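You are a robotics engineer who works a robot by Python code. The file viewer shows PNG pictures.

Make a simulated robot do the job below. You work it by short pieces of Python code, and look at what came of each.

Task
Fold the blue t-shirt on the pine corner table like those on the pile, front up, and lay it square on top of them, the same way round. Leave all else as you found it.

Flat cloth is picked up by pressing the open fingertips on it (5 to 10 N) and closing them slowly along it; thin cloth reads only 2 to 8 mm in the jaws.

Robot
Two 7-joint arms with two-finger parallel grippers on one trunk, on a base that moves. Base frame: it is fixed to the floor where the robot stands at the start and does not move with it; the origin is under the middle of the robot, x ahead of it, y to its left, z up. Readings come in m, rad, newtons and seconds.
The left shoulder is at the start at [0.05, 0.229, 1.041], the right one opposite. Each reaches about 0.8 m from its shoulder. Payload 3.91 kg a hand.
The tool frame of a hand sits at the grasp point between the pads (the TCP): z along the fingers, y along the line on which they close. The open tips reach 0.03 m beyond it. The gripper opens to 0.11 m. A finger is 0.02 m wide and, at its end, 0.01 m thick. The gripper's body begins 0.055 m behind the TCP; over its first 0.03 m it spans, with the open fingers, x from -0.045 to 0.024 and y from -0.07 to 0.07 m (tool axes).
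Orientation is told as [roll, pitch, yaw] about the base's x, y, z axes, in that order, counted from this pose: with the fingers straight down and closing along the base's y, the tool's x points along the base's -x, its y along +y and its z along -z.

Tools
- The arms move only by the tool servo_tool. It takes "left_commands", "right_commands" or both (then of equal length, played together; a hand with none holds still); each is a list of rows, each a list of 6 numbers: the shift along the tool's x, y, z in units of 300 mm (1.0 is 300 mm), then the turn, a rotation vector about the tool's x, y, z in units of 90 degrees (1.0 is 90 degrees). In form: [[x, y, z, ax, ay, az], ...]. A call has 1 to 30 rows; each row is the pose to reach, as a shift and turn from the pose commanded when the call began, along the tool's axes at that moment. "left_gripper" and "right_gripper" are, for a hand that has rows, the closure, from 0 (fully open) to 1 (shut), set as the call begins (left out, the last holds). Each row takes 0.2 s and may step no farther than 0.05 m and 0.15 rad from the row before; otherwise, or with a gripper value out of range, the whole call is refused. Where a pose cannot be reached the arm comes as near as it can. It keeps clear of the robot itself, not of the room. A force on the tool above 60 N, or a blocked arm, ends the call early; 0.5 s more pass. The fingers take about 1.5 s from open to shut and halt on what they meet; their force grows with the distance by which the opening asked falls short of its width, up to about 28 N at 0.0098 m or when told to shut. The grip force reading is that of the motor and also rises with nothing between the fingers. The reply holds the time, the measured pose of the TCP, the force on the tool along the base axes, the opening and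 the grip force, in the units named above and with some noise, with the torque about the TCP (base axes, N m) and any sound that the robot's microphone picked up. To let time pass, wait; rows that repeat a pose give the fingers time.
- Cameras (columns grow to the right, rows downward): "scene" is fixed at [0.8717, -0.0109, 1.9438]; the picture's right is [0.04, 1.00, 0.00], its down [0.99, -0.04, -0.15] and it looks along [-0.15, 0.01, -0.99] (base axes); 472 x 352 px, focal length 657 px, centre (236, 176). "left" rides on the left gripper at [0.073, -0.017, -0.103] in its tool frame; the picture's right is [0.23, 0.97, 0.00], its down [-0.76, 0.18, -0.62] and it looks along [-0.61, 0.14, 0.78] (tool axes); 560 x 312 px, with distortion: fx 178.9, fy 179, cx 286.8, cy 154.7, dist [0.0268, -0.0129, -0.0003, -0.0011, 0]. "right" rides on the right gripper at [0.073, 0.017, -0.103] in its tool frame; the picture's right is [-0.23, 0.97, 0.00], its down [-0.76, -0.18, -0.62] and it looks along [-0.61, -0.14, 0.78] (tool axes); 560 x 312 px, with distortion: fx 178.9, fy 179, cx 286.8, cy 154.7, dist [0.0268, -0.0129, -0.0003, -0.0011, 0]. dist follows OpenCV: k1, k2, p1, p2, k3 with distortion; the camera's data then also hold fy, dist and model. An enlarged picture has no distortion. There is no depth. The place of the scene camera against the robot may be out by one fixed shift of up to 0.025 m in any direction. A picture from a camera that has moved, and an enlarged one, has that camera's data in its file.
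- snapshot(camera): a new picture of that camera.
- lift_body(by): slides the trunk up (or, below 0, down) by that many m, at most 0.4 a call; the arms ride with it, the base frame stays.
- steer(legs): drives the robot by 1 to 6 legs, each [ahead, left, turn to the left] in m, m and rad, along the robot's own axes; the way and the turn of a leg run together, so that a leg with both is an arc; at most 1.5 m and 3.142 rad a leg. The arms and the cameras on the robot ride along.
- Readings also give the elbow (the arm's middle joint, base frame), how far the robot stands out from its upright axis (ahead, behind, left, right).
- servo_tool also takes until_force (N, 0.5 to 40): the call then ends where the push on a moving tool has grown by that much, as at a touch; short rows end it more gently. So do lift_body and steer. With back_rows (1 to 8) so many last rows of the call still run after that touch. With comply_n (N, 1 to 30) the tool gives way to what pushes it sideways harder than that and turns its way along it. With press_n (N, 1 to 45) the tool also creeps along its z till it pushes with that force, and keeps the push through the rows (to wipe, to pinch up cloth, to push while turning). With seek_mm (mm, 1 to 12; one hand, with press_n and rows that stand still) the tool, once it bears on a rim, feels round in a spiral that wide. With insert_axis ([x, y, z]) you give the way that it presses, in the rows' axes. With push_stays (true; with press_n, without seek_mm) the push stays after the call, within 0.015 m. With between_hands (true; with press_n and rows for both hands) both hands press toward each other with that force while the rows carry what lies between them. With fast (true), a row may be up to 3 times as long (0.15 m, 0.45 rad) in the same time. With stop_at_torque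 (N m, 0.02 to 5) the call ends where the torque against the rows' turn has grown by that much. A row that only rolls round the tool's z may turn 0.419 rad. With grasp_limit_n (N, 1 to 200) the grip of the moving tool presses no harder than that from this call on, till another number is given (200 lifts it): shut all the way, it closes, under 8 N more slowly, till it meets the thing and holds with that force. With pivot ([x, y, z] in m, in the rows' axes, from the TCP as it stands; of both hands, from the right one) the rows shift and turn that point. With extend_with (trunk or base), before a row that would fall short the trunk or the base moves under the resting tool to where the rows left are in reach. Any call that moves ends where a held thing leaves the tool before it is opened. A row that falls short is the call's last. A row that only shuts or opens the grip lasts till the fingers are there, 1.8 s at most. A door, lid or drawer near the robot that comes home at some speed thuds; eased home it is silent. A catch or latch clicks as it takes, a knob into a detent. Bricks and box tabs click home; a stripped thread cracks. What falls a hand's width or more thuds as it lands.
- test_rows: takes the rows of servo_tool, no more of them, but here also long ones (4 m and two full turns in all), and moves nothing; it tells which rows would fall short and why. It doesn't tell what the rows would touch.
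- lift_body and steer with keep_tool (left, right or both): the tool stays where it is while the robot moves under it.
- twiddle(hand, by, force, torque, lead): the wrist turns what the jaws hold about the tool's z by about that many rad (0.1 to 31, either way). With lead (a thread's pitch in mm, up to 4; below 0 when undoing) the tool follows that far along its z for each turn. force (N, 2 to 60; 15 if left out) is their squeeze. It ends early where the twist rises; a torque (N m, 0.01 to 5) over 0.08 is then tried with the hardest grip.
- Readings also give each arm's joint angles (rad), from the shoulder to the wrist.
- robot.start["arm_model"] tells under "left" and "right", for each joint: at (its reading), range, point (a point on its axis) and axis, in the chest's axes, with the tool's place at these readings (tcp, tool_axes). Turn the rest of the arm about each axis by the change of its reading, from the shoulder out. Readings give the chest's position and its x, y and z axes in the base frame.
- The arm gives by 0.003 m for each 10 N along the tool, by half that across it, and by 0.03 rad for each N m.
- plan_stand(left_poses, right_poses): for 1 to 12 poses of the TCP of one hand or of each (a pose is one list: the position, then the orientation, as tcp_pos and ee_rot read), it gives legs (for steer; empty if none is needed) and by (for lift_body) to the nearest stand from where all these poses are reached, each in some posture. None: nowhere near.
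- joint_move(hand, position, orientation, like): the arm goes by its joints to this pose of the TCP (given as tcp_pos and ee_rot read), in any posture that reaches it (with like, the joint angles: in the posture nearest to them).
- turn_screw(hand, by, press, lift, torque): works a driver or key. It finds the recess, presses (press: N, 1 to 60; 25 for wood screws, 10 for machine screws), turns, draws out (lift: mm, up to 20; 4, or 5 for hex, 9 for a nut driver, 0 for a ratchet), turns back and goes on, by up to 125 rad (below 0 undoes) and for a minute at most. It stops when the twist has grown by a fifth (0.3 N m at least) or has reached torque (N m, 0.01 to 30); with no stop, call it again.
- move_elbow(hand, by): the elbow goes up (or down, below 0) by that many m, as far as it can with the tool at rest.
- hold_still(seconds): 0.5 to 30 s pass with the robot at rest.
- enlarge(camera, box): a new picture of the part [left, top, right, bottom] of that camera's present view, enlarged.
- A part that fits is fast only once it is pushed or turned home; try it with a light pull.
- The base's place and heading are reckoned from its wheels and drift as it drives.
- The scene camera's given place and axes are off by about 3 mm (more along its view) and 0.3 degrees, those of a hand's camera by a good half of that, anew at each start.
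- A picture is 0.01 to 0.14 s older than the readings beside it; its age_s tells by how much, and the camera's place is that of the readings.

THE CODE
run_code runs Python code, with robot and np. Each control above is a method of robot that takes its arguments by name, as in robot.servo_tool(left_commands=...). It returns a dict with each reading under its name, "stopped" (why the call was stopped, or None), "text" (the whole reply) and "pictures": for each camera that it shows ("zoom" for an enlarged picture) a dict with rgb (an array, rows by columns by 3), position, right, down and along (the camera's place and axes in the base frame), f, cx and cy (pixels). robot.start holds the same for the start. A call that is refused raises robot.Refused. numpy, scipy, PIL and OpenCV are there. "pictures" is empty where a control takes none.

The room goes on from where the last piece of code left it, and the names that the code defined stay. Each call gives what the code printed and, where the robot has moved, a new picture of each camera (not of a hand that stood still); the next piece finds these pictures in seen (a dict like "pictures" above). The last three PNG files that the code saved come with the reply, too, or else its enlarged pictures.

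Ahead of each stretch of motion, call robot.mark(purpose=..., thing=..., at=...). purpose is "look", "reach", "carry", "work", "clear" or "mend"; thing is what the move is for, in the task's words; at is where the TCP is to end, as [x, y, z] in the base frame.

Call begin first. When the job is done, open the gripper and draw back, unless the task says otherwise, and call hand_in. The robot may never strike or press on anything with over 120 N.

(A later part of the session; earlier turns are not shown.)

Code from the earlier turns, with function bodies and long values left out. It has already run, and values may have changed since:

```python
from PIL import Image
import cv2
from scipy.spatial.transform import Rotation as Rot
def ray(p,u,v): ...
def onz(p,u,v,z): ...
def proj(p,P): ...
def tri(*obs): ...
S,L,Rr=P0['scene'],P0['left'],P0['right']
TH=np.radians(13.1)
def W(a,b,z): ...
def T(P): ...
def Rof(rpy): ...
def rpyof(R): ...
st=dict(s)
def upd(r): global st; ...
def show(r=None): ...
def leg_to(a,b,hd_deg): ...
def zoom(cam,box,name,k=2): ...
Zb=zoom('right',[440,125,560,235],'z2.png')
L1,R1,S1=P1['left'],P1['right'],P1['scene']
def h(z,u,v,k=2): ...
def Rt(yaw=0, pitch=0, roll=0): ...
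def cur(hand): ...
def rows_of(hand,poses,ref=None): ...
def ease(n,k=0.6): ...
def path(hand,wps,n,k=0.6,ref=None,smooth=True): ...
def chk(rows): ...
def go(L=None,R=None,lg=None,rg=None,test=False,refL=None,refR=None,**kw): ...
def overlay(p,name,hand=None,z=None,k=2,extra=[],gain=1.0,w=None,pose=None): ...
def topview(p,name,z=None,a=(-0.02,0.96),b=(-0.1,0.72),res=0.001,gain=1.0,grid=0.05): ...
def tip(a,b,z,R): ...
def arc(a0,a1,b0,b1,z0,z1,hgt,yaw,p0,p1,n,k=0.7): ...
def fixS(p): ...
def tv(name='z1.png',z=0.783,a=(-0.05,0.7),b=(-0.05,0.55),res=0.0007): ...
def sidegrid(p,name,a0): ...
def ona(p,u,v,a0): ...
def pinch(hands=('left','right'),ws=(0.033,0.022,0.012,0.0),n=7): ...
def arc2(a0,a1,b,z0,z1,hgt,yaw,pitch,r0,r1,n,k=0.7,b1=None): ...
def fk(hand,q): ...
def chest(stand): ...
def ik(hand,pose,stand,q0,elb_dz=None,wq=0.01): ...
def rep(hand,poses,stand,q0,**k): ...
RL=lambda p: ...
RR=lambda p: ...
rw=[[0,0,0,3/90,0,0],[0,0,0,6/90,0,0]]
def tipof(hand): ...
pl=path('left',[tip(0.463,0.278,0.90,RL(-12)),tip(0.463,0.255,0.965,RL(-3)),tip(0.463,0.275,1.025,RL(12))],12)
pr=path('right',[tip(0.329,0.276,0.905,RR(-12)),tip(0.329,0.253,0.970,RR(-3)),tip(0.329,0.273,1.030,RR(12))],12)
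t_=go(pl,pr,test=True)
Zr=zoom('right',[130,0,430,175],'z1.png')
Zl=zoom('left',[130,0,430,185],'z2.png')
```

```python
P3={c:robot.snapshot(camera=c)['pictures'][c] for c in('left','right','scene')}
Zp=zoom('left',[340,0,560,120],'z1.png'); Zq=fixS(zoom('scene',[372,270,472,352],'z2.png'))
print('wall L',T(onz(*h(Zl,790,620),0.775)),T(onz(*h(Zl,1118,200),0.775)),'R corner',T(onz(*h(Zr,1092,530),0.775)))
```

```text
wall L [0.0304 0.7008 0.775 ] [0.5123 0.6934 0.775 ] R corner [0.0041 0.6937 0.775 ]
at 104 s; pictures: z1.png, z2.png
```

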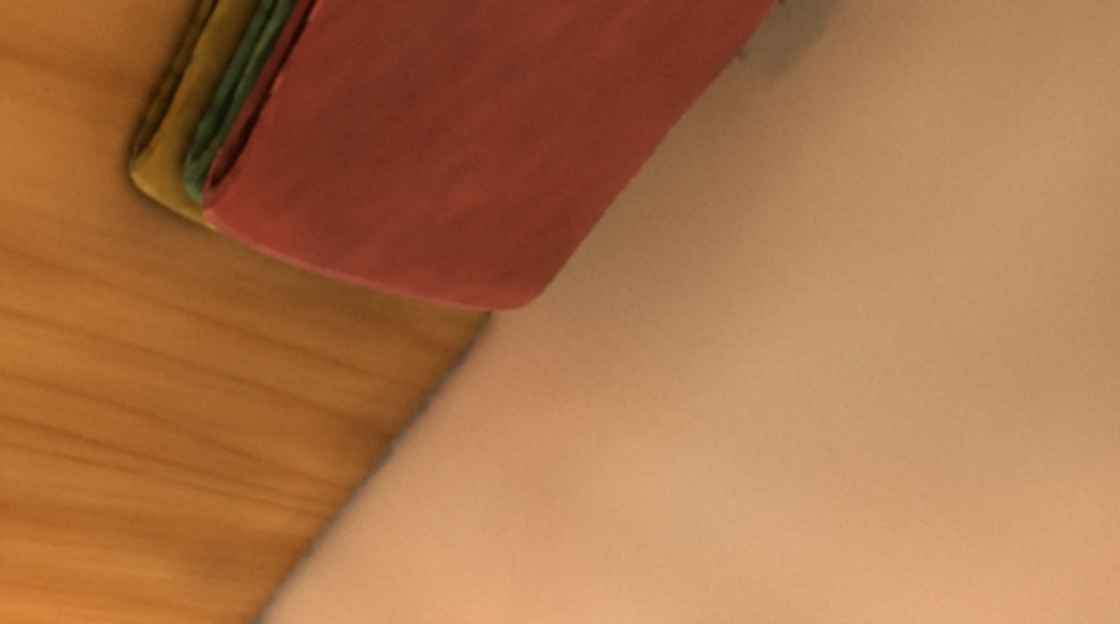

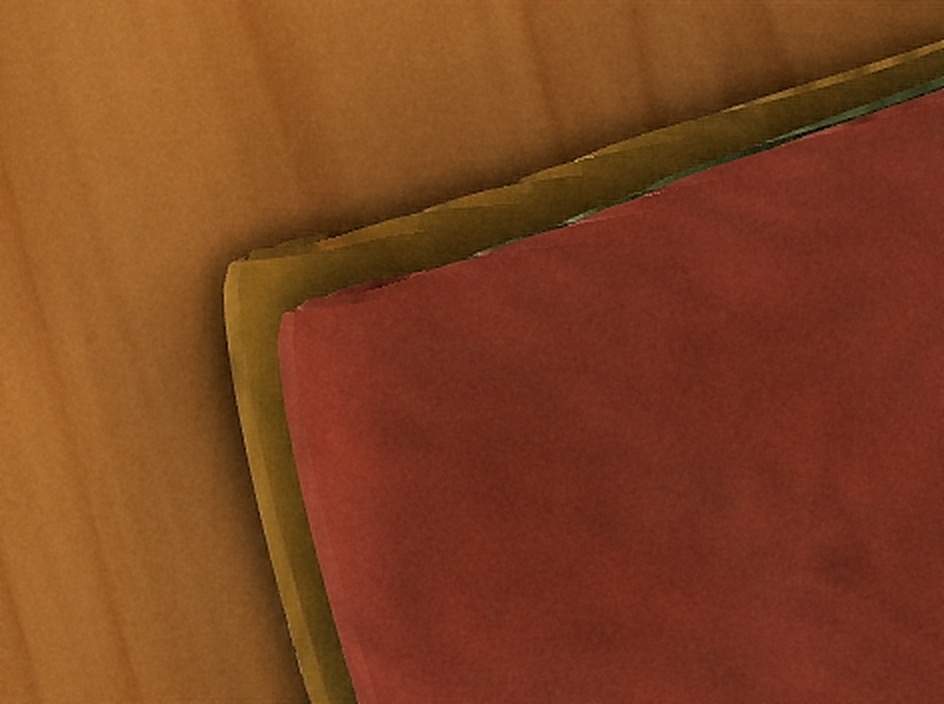

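```python
X,e=tri(h(Zp,205,210),h(Zq,283,314),h(Zb,468,286)); print('red near corner',T(X),e)
X,e=tri(h(Zp,530,303),h(Zb,325,522)); print('red far corner',T(X),e)
X,e=tri(h(Zp,132,176),h(Zq,229,264)); print('yellow corner',T(X),e)
for zp in(0.822,0.83,0.838):
    print(zp,'L',[T(onz(*h(Zp,u,v),zp))[:2] for u,v in[(205,210),(325,2),(530,303),(778,3),(360,283)]])
    print('   S',[T(onz(*h(Zq,u,v),zp))[:2] for u,v in[(283,314),(943,92),(358,703)]])
    print('   R',[T(onz(*h(Zb,u,v),zp))[:2] for u,v in [(470,285),(1072,207),(1048,243),(880,409),(780,472),(325,525)]])
print('wall',T(onz(*h(Zb,1040,393),0.775)),T(onz(L,529,69,0.775)),T(onz(L,428,205,0.775)),T(onz(L1,441,216,0.775)),T(onz(L1,558,119,0.775)))
C_=(0.46,-0.14,12,1.04)
ql,qr=st['left_joint angles'],st['right_joint angles']
rep('left',[tip(0.704,0.60,1.02,RL(55)),tip(0.704,0.64,1.0,RL(65)),tip(0.704,0.57,0.91,RL(65)),tip(0.704,0.495,0.85,RL(60))],C_,ql)
rep('right',[tip(0.57,0.60,1.02,RR(55)),tip(0.57,0.64,1.0,RR(65)),tip(0.57,0.57,0.91,RR(65)),tip(0.57,0.495,0.85,RR(60))],C_,qr);
```

```text
red near corner [0.5342 0.4649 0.8292] [0.0042, 0.0049, 0.0054]
red far corner [0.5343 0.6232 0.8371] [0.0001, 0.0001]
yellow corner [0.534  0.4612 0.7819] [0.0035, 0.0035]
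0.822 L [array([0.5299, 0.4686]), array([0.5882, 0.4723]), array([0.5337, 0.6426]), array([0.631 , 0.6453]), array([0.5231, 0.5535])]
   S [array([0.5361, 0.4706]), array([0.6739, 0.4642]), array([0.528, 0.545])]
   R [array([0.5482, 0.4705]), array([0.7559, 0.4736]), array([0.7622, 0.4945]), array([0.7713, 0.6047]), array([0.7581, 0.6527]), array([0.5553, 0.6557])]
0.83 L [array([0.5303, 0.4627]), array([0.5872, 0.4663]), array([0.534 , 0.6324]), array([0.6289, 0.6349]), array([0.5236, 0.5454])]
   S [array([0.5344, 0.4698]), array([0.6712, 0.4633]), array([0.5263, 0.5436])]
   R [array([0.5377, 0.4598]), array([0.7397, 0.4628]), array([0.7459, 0.4832]), array([0.7547, 0.5903]), array([0.7419, 0.6371]), array([0.5447, 0.64  ])]
0.838 L [array([0.5307, 0.4567]), array([0.5861, 0.4603]), array([0.5343, 0.6221]), array([0.6268, 0.6246]), array([0.5242, 0.5374])]
   S [array([0.5326, 0.4689]), array([0.6685, 0.4625]), array([0.5246, 0.5422])]
   R [array([0.5273, 0.4491]), array([0.7236, 0.452 ]), array([0.7296, 0.4718]), array([0.7381, 0.576 ]), array([0.7256, 0.6214]), array([0.534 , 0.6242])]
wall [0.9419 0.6916 0.775 ] [ 0.9265 -0.0066  0.775 ] [0.929  0.2849 0.775 ] [0.9273 0.4555 0.775 ] [0.9233 0.1868 0.775 ]
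l [0.705 0.575 1.037] err 0.0 0.0 q [ 1.76  0.26 -1.57  0.88  1.29 -0.83 -0.98] elb [0.817 0.141 1.097] wr [0.715 0.42  1.146]
l [0.705 0.613 1.013] err 0.0 0.0 q [ 1.67  0.19 -1.6   0.75  1.12 -0.59 -0.89] elb [0.797 0.153 1.071] wr [0.712 0.441 1.093]
l [0.705 0.543 0.923] err 0.0 0.0 q [ 1.47  0.46 -1.52  1.29  0.59 -0.7  -0.44] elb [0.871 0.115 1.012] wr [0.712 0.371 1.003]
l [0.705 0.469 0.865] err 0.0 0.0 q [ 1.37  0.63 -1.54  1.61  0.49 -0.82 -0.32] elb [0.91  0.079 0.988] wr [0.714 0.304 0.96 ]
r [0.569 0.575 1.037] err 0.0 0.0 q [ 1.99 -0.   -2.08  0.88 -1.81  0.98 -0.25] elb [0.324 0.233 1.158] wr [0.559 0.42  1.146]
r [0.569 0.613 1.013] err 0.0 0.0 q [ 1.9  -0.06 -2.18  0.77 -2.01  0.84 -0.08] elb [0.342 0.238 1.128] wr [0.562 0.441 1.093]
r [0.569 0.543 0.923] err 0.0 0.0 q [ 1.89  0.02 -2.24  1.23 -2.31  1.    0.38] elb [0.318 0.246 1.126] wr [0.562 0.371 1.003]
r [0.569 0.469 0.865] err 0.0 0.0 q [ 1.88  0.04 -2.25  1.49 -2.35  1.13  0.56] elb [0.313 0.249 1.121] wr [0.56  0.304 0.96 ]
at 104 s; pictures: none, as the robot has not moved
```

```python
Zh=zoom('right',[0,30,180,230],'z1.png')
for z in(0.72,0.76,0.80):
    print(z,[T(onz(P3['right'],u,v,z))[:2] for u,v in[(2,86),(40,125),(72,165),(74,182),(60,193)]])
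print('table edge',T(onz(P3['right'],100,92,0.775)),T(onz(P3['right'],150,152,0.775)))
```

```text
0.72 [array([ 0.448 , -0.2128]), array([ 0.3617, -0.2104]), array([ 0.2598, -0.2291]), array([ 0.2171, -0.2621]), array([ 0.2   , -0.3156])]
0.76 [array([ 0.4429, -0.1704]), array([ 0.3643, -0.1682]), array([ 0.2714, -0.1853]), array([ 0.2326, -0.2154]), array([ 0.217, -0.264])]
0.8 [array([ 0.4378, -0.1281]), array([ 0.3668, -0.1261]), array([ 0.2831, -0.1415]), array([ 0.248 , -0.1686]), array([ 0.234 , -0.2125])]
table edge [ 0.3866 -0.0176  0.775 ] [ 0.2531 -0.0148  0.775 ]
at 106 s; pictures: z1.png
```

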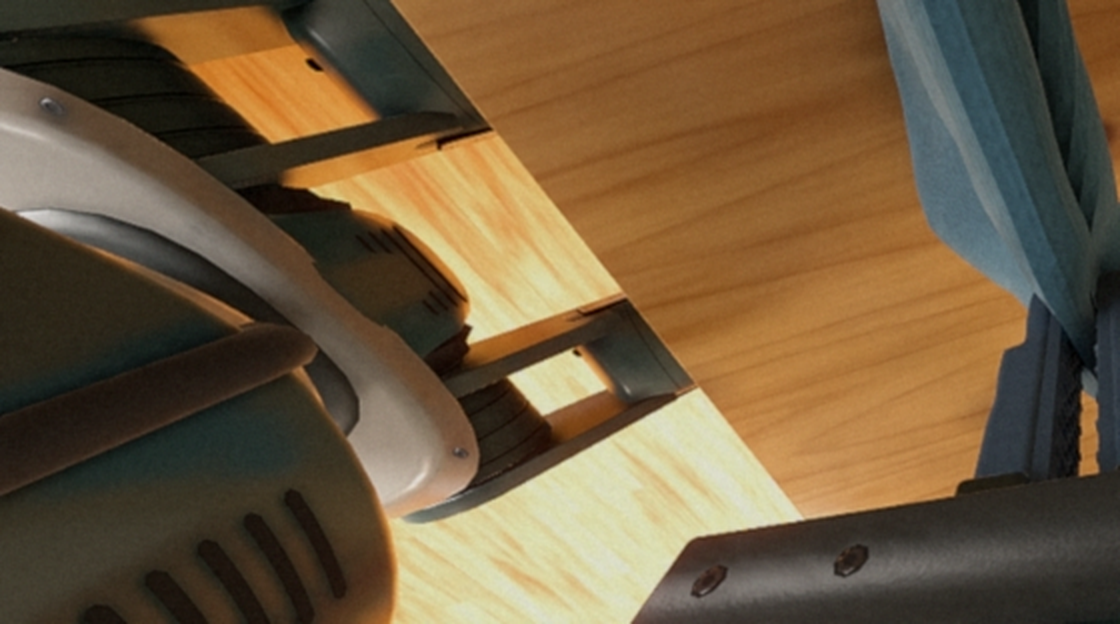

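```python
C_=(0.44,-0.135,14,1.04)
x,y,hd=st['robot x, y, heading']; c0=np.array([x,y,0]); Rb0=Rot.from_rotvec([0,0,hd]).as_matrix()
c1=W(C_[0],C_[1],0); Rb1=Rot.from_rotvec([0,0,TH+np.radians(C_[2])]).as_matrix()
def back(ps): return (c0+Rb0@Rb1.T@(ps[0]-c1),Rb0@Rb1.T@ps[1])
hl=back(tip(0.698,0.582,1.027,RL(46))); hr=back(tip(0.564,0.580,1.032,RR(46)))
print(T(hl[0]),T(hr[0]))
pl=path('left',[hl],14); pr=path('right',[hr],14)
print([round(float(np.linalg.norm((a[0]+0.03*a[1][:,2])-(b[0]+0.03*b[1][:,2]))),4) for a,b in zip(pl,pr)])
t_=go(pl,pr,test=True)
if 'every row' in t_['text']: r=go(pl,pr); show()
lg=leg_to(*C_[:3]); print(lg)
# predicted left elbow after the drive
x,y,hd=st['robot x, y, heading']; e=np.array(st['left_elbow']); print('elbow after',T(c1+Rb1@Rot.from_rotvec([0,0,-hd]).as_matrix()@(e-[x,y,0])))
```

```text
[0.4504 0.5846 1.0478] [0.3175 0.5489 1.0528]
[0.1348, 0.1345, 0.1342, 0.1339, 0.1336, 0.1334, 0.1332, 0.1332, 0.1332, 0.1334, 0.1336, 0.1338, 0.134, 0.1341]
[(0.0302, 0.059), (0.0269, 0.063)]
every row is in reach
t=109.0 stopped=None
left: T=[0.4507 0.585  1.0477] rot=[0.799, -0.089, -1.59] F=[0.0, -0.8, -0.8] w=0.0074 g=20.4 q=[1.751, 0.176, -1.389, 0.731, 1.339, -1.063, -1.189] elb=[0.6355 0.2013 1.0991]
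right: T=[0.3176 0.5487 1.0529] rot=[0.805, 0.096, -1.587] F=[-0.4, 1.5, -0.6] w=0.0067 g=14.6 q=[2.011, 0.038, -1.96, 0.867, -1.682, 1.121, -0.391] elb=[0.1485 0.1806 1.166 ]
base [ 0.3693 -0.1533] hd=-0.2 chest z=1.0407 out=[0.77, 0.3, 0.33, 0.3]
[0.026727419389467655, 0.06821149050897879, 0.2479842272904633]
elbow after [0.7851 0.1434 1.0991]
at 109 s; pictures: scene, right, left
```

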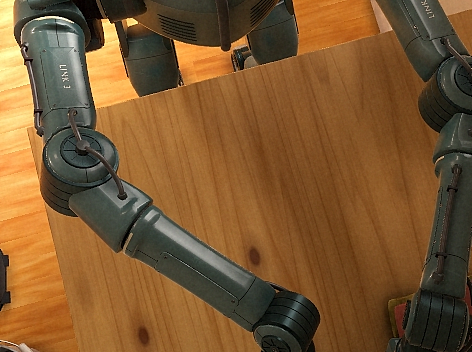

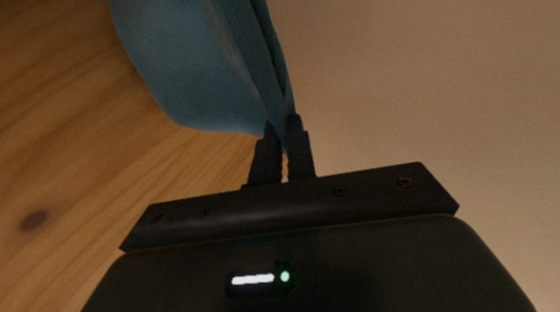

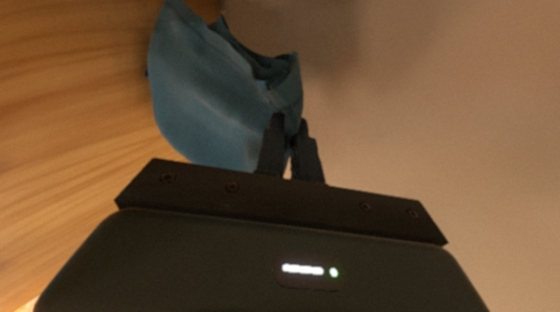

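```python
pR,RRm=cur('right'); pLm,RLm=cur('left'); tR=pR+0.03*RRm[:,2]; tL=pLm+0.03*RLm[:,2]
ex=(tL-tR); ex[2]=0; ex/=np.linalg.norm(ex); ey=np.cross(ex,[0,0,1.])
def onplane(p,u,v,P,n):
    o,d=ray(p,u,v); return o+d*((P-o)@n)/(d@n)
for off in(-0.025,-0.035):
    X=onplane(seen['right'],178,123,tR+off*ex,ex); print('fold corner fwd,z',(X-tR)@ey,X[2])
for off in(0.035,0.05):
    X=onplane(seen['left'],166,1,tL+off*ex,ex); print('hem corner fwd,z',(X-tL)@ey,X[2])
zoom('right',[80,0,380,170],'z1.png'); zoom('left',[100,0,400,180],'z2.png');
```

```text
fold corner fwd,z -0.023176900756453515 0.7010952485396853
fold corner fwd,z -0.015856555613831542 0.64991057912834
hem corner fwd,z -0.01940290699498695 0.8506930157011108
hem corner fwd,z -0.05154663157998179 0.9408218121050522
at 110 s; pictures: z1.png, z2.png
```

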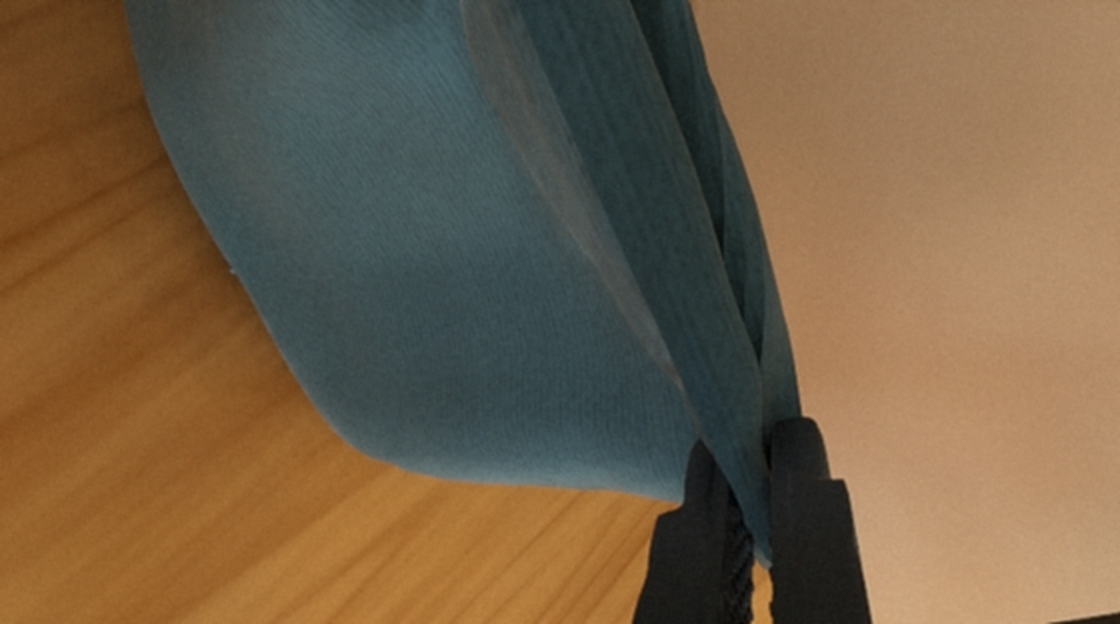

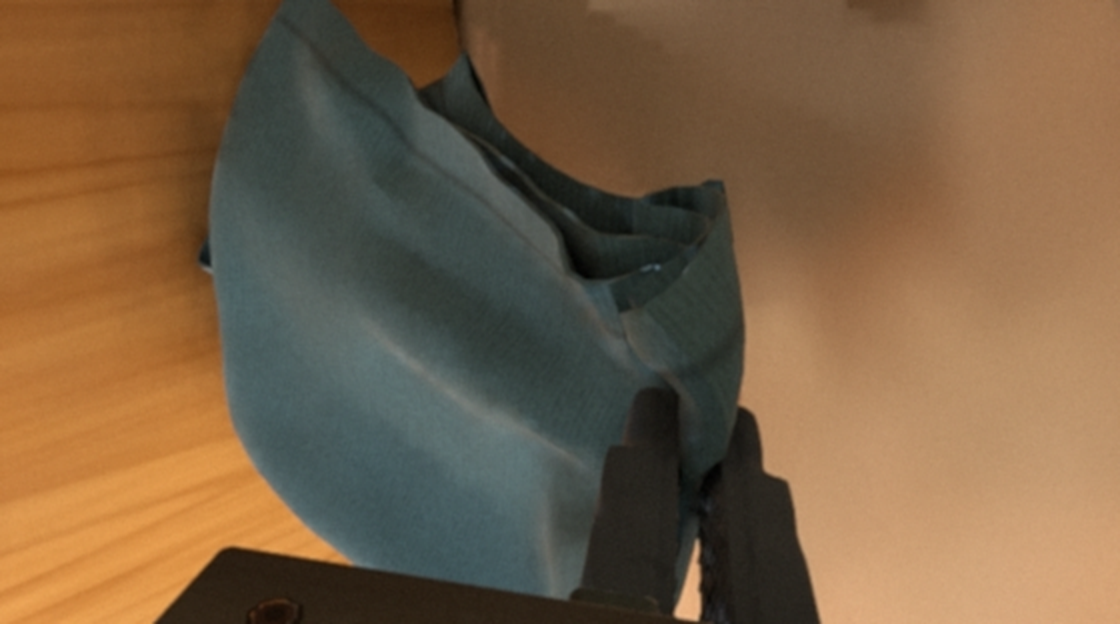

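```python
Zr=zoom('right',[80,0,380,170],'z1.png'); Zl=zoom('left',[100,0,400,180],'z2.png')
for n,(a,b) in dict(tip=((233,270),(203,265)),corner=((360,455),(245,440))).items():
    X,e=tri(h(Zr,*a),h(Zl,*b)); print(n,'along',(X-tR)@ex,'fwd',(X-tR)@ey,'z',X[2],e)
zoom('right',[115,50,175,95],'z1.png'); zoom('left',[120,50,190,95],'z2.png');
```

```text
tip along 0.07564223090164021 fwd -0.04179310493628376 z 0.8133313385873376 [0.0024, 0.0024]
corner along 0.0014233812938490517 fwd -0.042510973863725626 z 0.8270791708763942 [0.0032, 0.0032]
at 110 s; pictures: z1.png, z2.png
```

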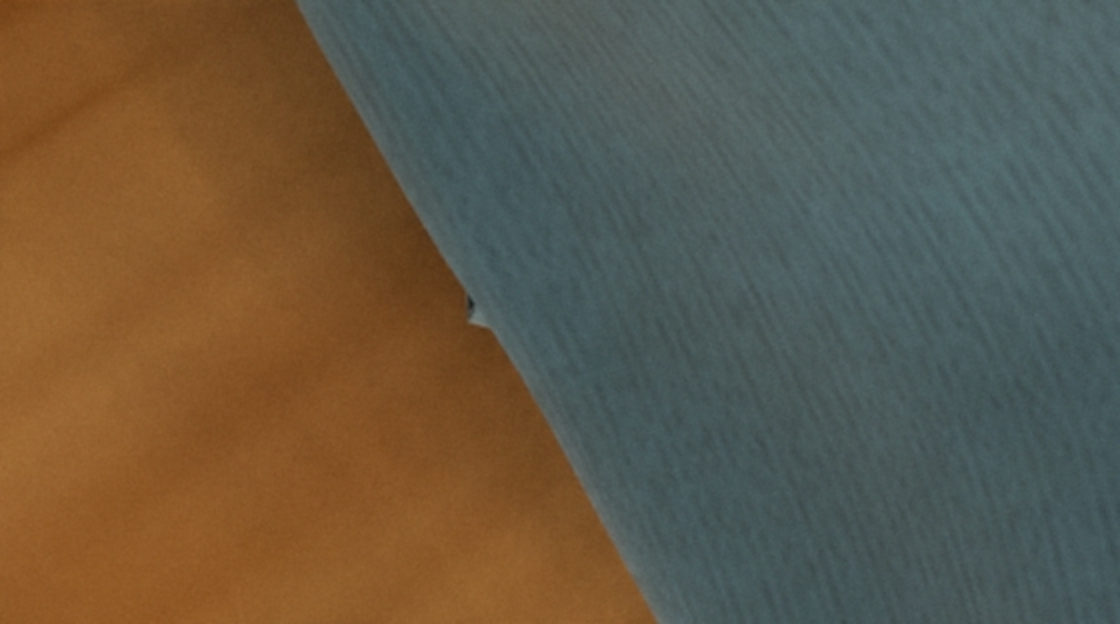

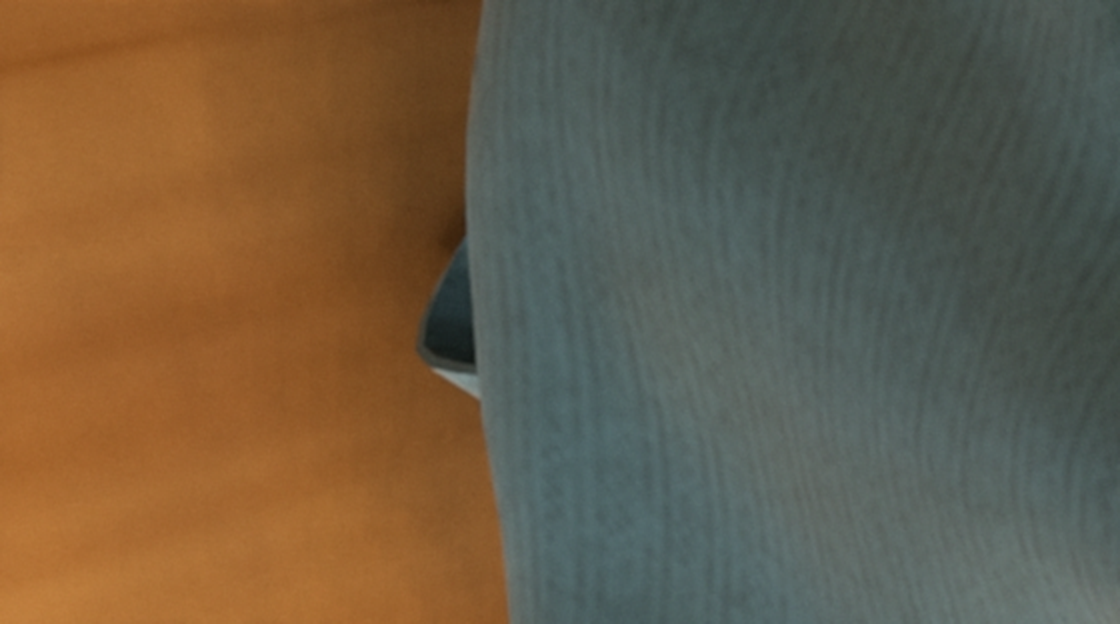

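```python
robot.mark(purpose='look',thing='bottom edge of the hanging blue t-shirt',at=list(W(0.45,0.57,1.05)))
hl=back(tip(0.698,0.575,1.04,RL(78))); hr=back(tip(0.564,0.573,1.045,RR(78)))
pl=path('left',[hl],6); pr=path('right',[hr],6)
t_=go(pl,pr,test=True)
if 'every row' in t_['text']: r=go(pl,pr); show()
Zr=zoom('right',[0,0,330,186],'z1.png'); Zl=zoom('left',[0,0,330,186],'z2.png')
```

```text
[(0.0033, 0.122), (0.0032, 0.121)]
every row is in reach
t=111.6 stopped=None
left: T=[0.4528 0.5705 1.0456] rot=[1.361, -0.091, -1.592] F=[0.5, -0.5, -0.6] w=0.007 g=20.3 q=[1.592, 0.457, -1.463, 1.332, 0.482, -0.688, -0.372] elb=[0.7192 0.1857 1.0501]
right: T=[0.3228 0.5346 1.051 ] rot=[1.363, 0.084, -1.59] F=[-0.5, 1.2, -1.2] w=0.0067 g=14.6 q=[2.103, 0.031, -2.246, 1.295, -2.346, 1.108, 0.407] elb=[0.1477 0.1699 1.188 ]
base [ 0.3693 -0.1533] hd=-0.2 chest z=1.0415 out=[0.76, 0.3, 0.42, 0.3]
at 112 s; pictures: scene, right, left, z1.png, z2.png
```

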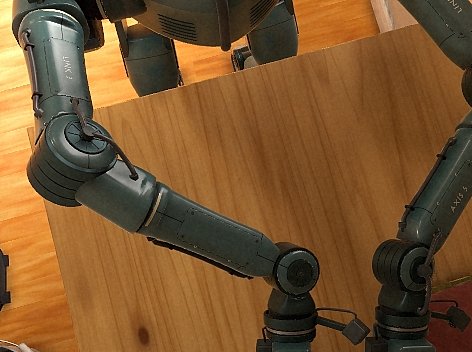

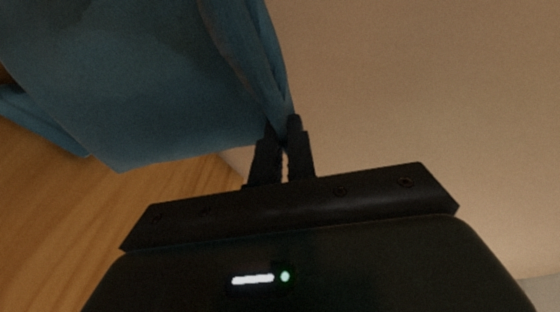

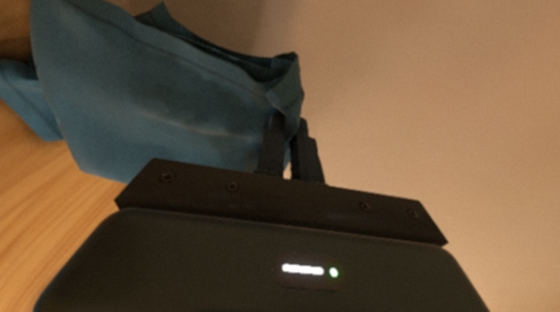

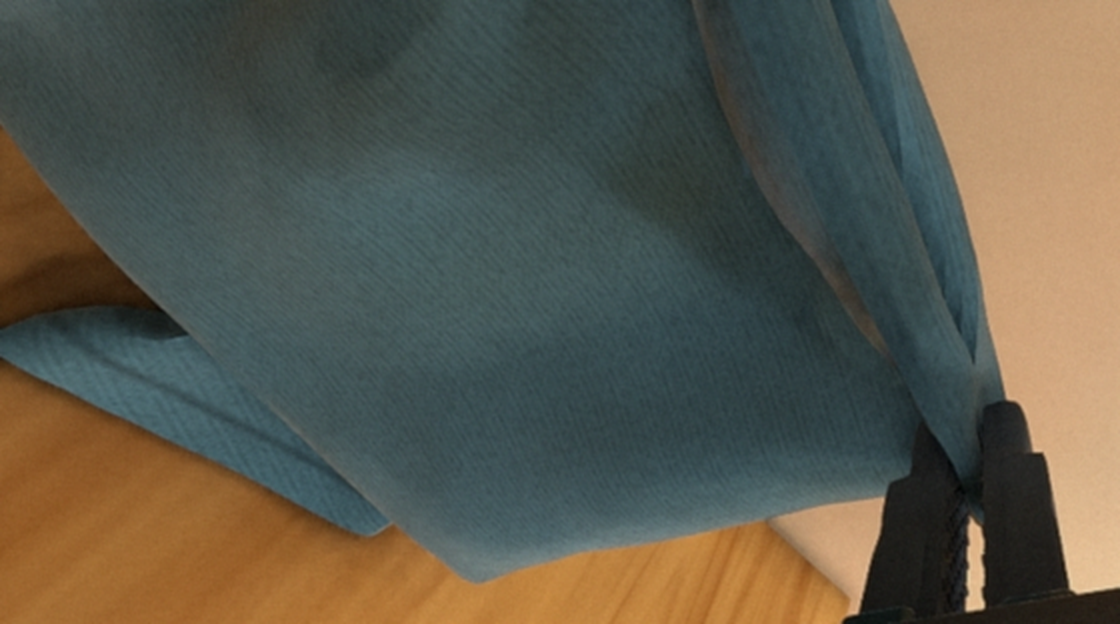

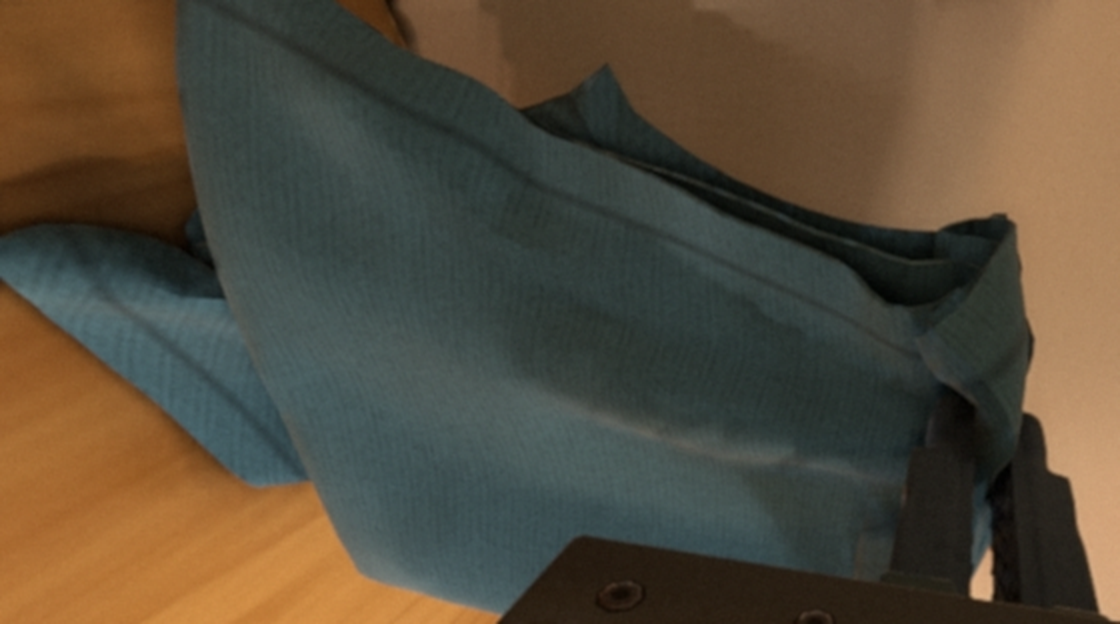

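```python
pR,RRm=cur('right'); pLm,RLm=cur('left'); tR=pR+0.03*RRm[:,2]; tL=pLm+0.03*RLm[:,2]
ex=(tL-tR); ex[2]=0; ex/=np.linalg.norm(ex); ey=np.cross(ex,[0,0,1.]); print(T(tR),T(tL))
for n,(a,b) in dict(cuffb=((375,535),(255,487)),foldcorner=((478,582),(360,573)),notch=((170,337),(195,297)),top=((100,307),(60,224)),tipish=((0,345),(0,258))).items():
    X,e=tri(h(Zr,*a),h(Zl,*b)); print(n,'along',round((X-tR)@ex,3),'fwd',round((X-tR)@ey,3),'z',round(X[2],3),e)
def planeview(p,name,fwd):
    A,Zz=np.meshgrid(np.arange(-0.1,0.25,0.0005),np.arange(1.08,0.74,-0.0005))
    P=(tR*[1,1,0])+A[...,None]*ex+fwd*ey+Zz[...,None]*np.array([0,0,1.])
    uv,zc=proj(p,P.reshape(-1,3)); D=P.reshape(-1,3)-p['position']; uv[zc<0.35*np.linalg.norm(D,axis=1)]=-10
    uv=uv.reshape(*A.shape,2).astype(np.float32)
    Image.fromarray(cv2.remap(np.clip(p['rgb']*1.6,0,255).astype(np.uint8),uv[...,0],uv[...,1],cv2.INTER_CUBIC)).save(name)
planeview(seen['right'],'z1.png',0.01); planeview(seen['left'],'z2.png',0.01)
```

```text
[0.3161 0.5632 1.0448] [0.445  0.5988 1.0394]
cuffb along 0.015 fwd -0.021 z 0.802 [0.0008, 0.0008]
foldcorner along -0.012 fwd -0.022 z 0.832 [0.0008, 0.0008]
notch along 0.091 fwd -0.021 z 0.82 [0.0015, 0.0015]
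top along 0.104 fwd -0.023 z 0.8 [0.0023, 0.0023]
tipish along 0.101 fwd -0.043 z 0.808 [0.0018, 0.0018]
at 112 s; pictures: z1.png, z2.png
```

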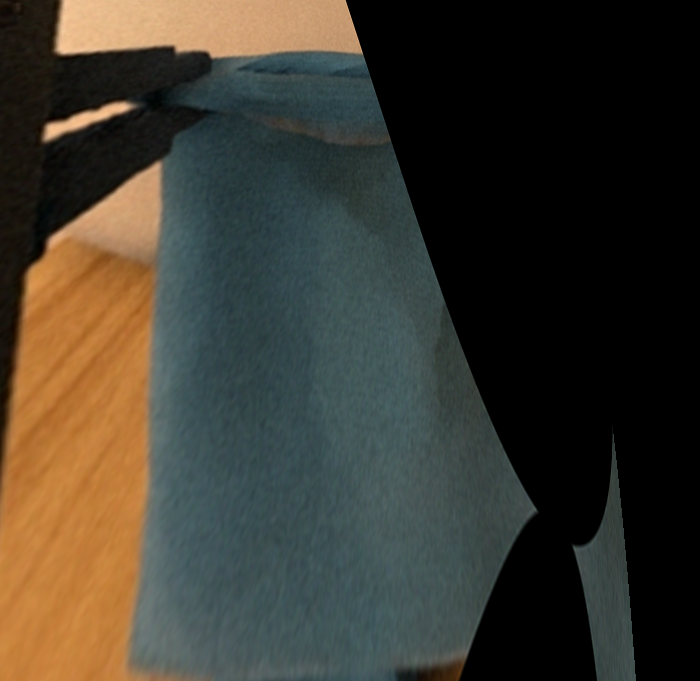

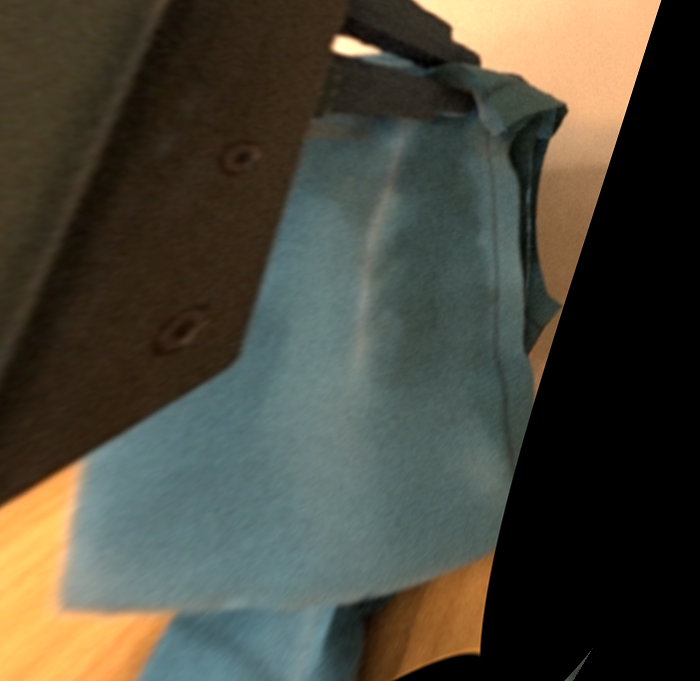

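```python
def pair(b,z,p,da=0): return tip(0.463+da,b,z,RL(p)),tip(0.329+da,b-0.002,z+0.005,RR(p))
def both(ws,n,k=0.6): return path('left',[w[0] for w in ws],n,k),path('right',[w[1] for w in ws],n,k)
for b0,p0 in((0.10,10),(0.12,10),(0.12,0)):
    pl,pr=both([pair(0.36,1.10,42),pair(b0,1.095,p0)],16,0.5)
    ql2=[pair(b0+0.1,1.0,p0*0.3)[0],pair(0.39,0.80,-12)[0]]; qr2=[pair(b0+0.1,1.0,p0*0.3)[1],pair(0.39,0.80,-12)[1]]
    print(b0,p0); go(pl+ql2,pr+qr2,test=True)
```

```text
0.1 10
[(0.2817, 0.262), (0.2817, 0.262)]
every row is in reach
0.12 10
[(0.2681, 0.262), (0.2681, 0.262)]
every row is in reach
0.12 0
[(0.2671, 0.209), (0.2671, 0.209)]
every row is in reach
at 112 s; pictures: scene
```

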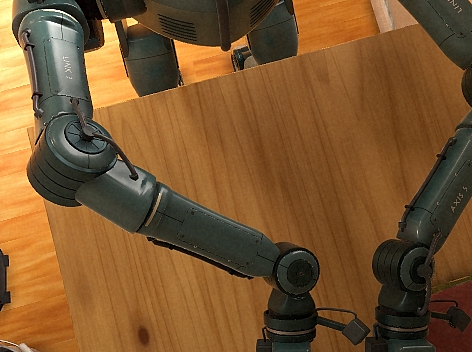

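```python
robot.mark(purpose='mend',thing='lay the blue t-shirt back to refold its dropped side',at=list(W(0.463,0.39,0.83)))
pl,pr=both([pair(0.50,1.095,62),pair(0.32,1.11,36),pair(0.10,1.105,10)],18,0.6)
print([round(float(np.linalg.norm((a[0]+0.03*a[1][:,2])-(b[0]+0.03*b[1][:,2]))),3) for a,b in zip(pl,pr)])
t_=go(pl,pr,test=True)
if 'every row' in t_['text']: r=go(pl,pr); show()
Zs=fixS(zoom('scene',[170,40,370,190],'z1.png')); zoom('right',[130,0,430,175],'z2.png'); zoom('left',[130,0,430,185],'z3.png');
```

```text
[0.133, 0.133, 0.133, 0.133, 0.134, 0.135, 0.135, 0.135, 0.134, 0.134, 0.134, 0.134, 0.134, 0.134, 0.134, 0.134, 0.134, 0.134]
[(0.0382, 0.097), (0.042, 0.1)]
every row is in reach
t=116.2 stopped=None
left: T=[0.4645 0.0941 1.133 ] rot=[0.189, -0.084, -1.344] F=[-0.2, 0.0, -0.4] w=0.007 g=19.4 q=[2.29, 0.609, -1.208, 2.082, 2.304, -1.794, 0.122] elb=[0.7619 0.0941 1.2208]
right: T=[0.3268 0.093  1.1414] rot=[0.173, 0.089, -1.346] F=[0.4, 0.0, -0.4] w=0.0063 g=13.5 q=[2.651, 0.492, -1.599, 1.972, -0.672, 1.538, -0.061] elb=[0.013  0.0297 1.29  ]
base [ 0.3693 -0.1533] hd=-0.2 chest z=1.0409 out=[0.31, 0.3, 0.46, 0.41]
at 117 s; pictures: scene, right, left, z1.png, z2.png, z3.png
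```

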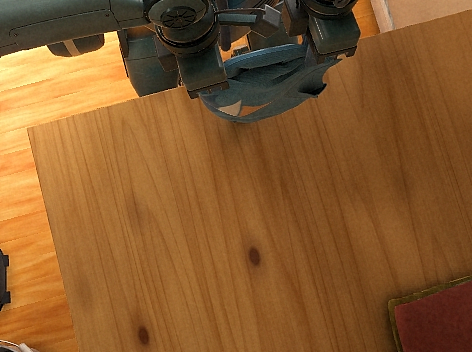

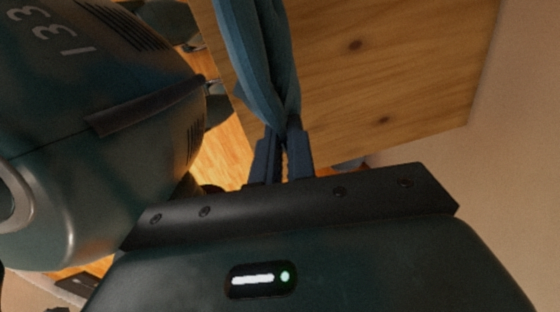

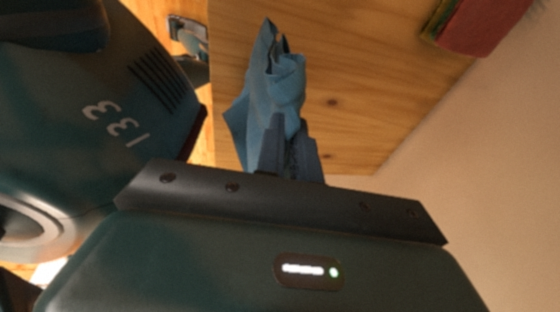

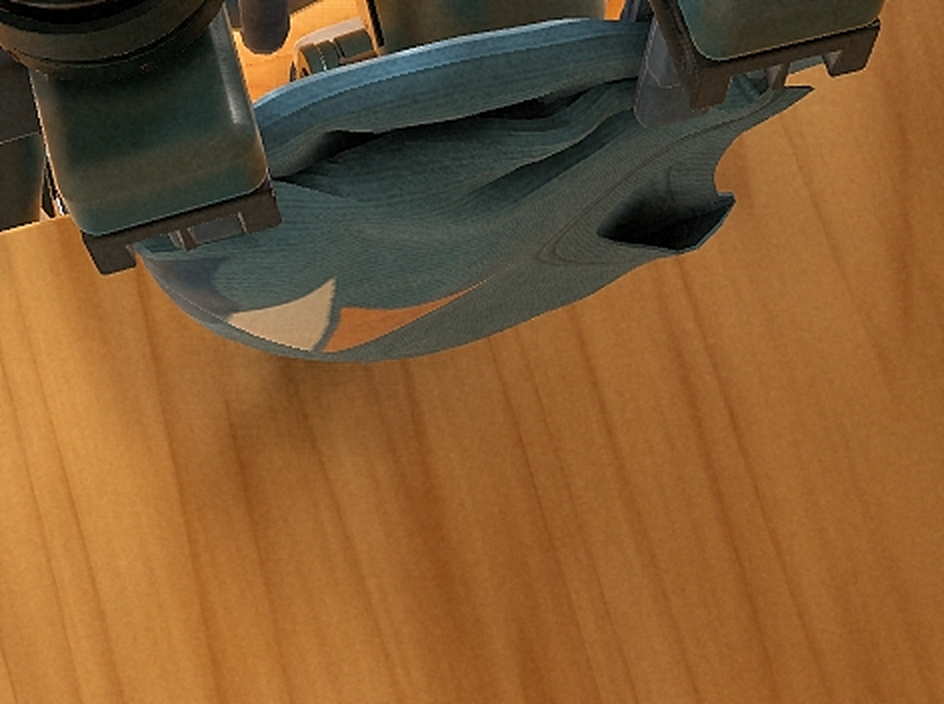

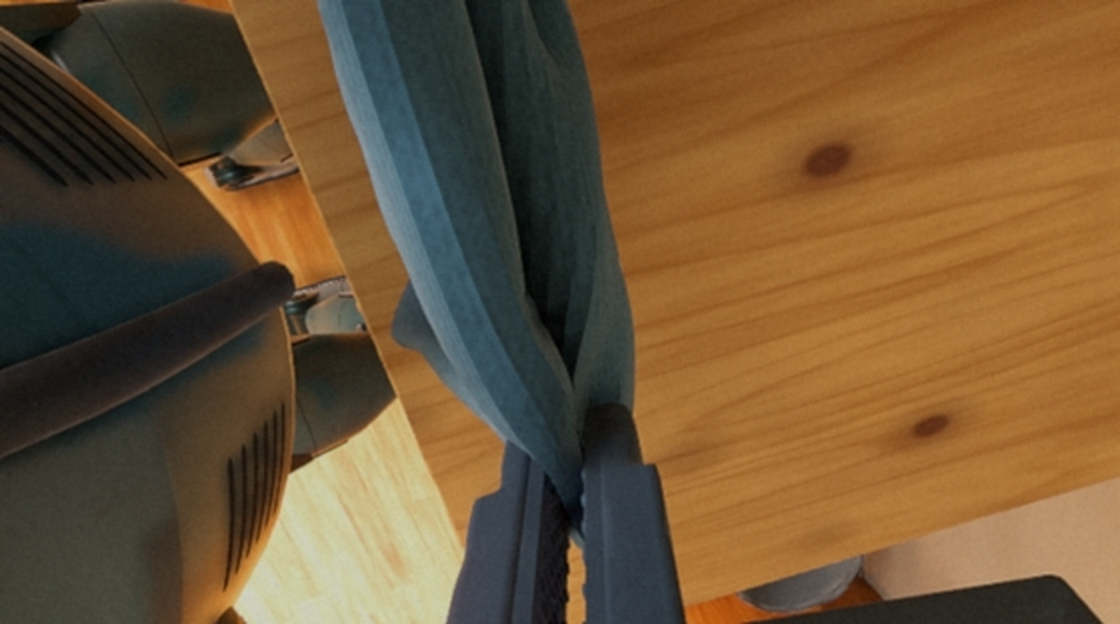

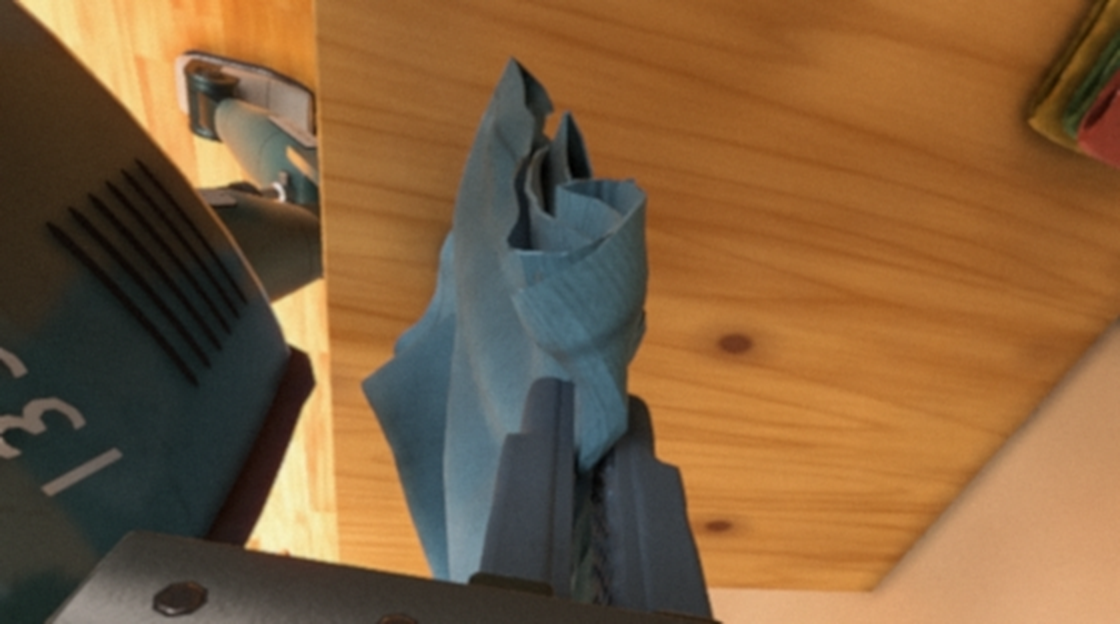

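```python
pl,pr=both([pair(0.125,1.065,8),pair(0.26,0.935,-3),pair(0.36,0.845,-10),pair(0.39,0.815,-12)],20,0.6)
t_=go(pl,pr,test=True)
if 'every row' in t_['text']: r=go(pl,pr); show()
tv(); zoom('right',[30,0,400,205],'z2.png'); zoom('left',[30,0,400,205],'z3.png');
```

```text
[(0.0283, 0.028), (0.0286, 0.028)]
every row is in reach
t=121.8 stopped=None
left: T=[0.4657 0.3927 0.8406] rot=[-0.22, -0.087, -1.337] F=[-0.3, -0.4, -0.1] w=0.007 g=19.9 q=[1.573, 0.297, -1.637, 1.042, 1.819, -1.618, -0.827] elb=[0.6714 0.2013 1.0411]
right: T=[0.3267 0.3941 0.8484] rot=[-0.21, 0.082, -1.342] F=[-0.6, -0.2, 0.0] w=0.0063 g=13.3 q=[1.744, 0.11, -1.986, 0.929, -0.988, 1.471, -0.871] elb=[0.126  0.2028 1.0871]
base [ 0.3693 -0.1534] hd=-0.2 chest z=1.0415 out=[0.64, 0.3, 0.37, 0.32]
at 122 s; pictures: scene, right, left, z1.png, z2.png, z3.png
```

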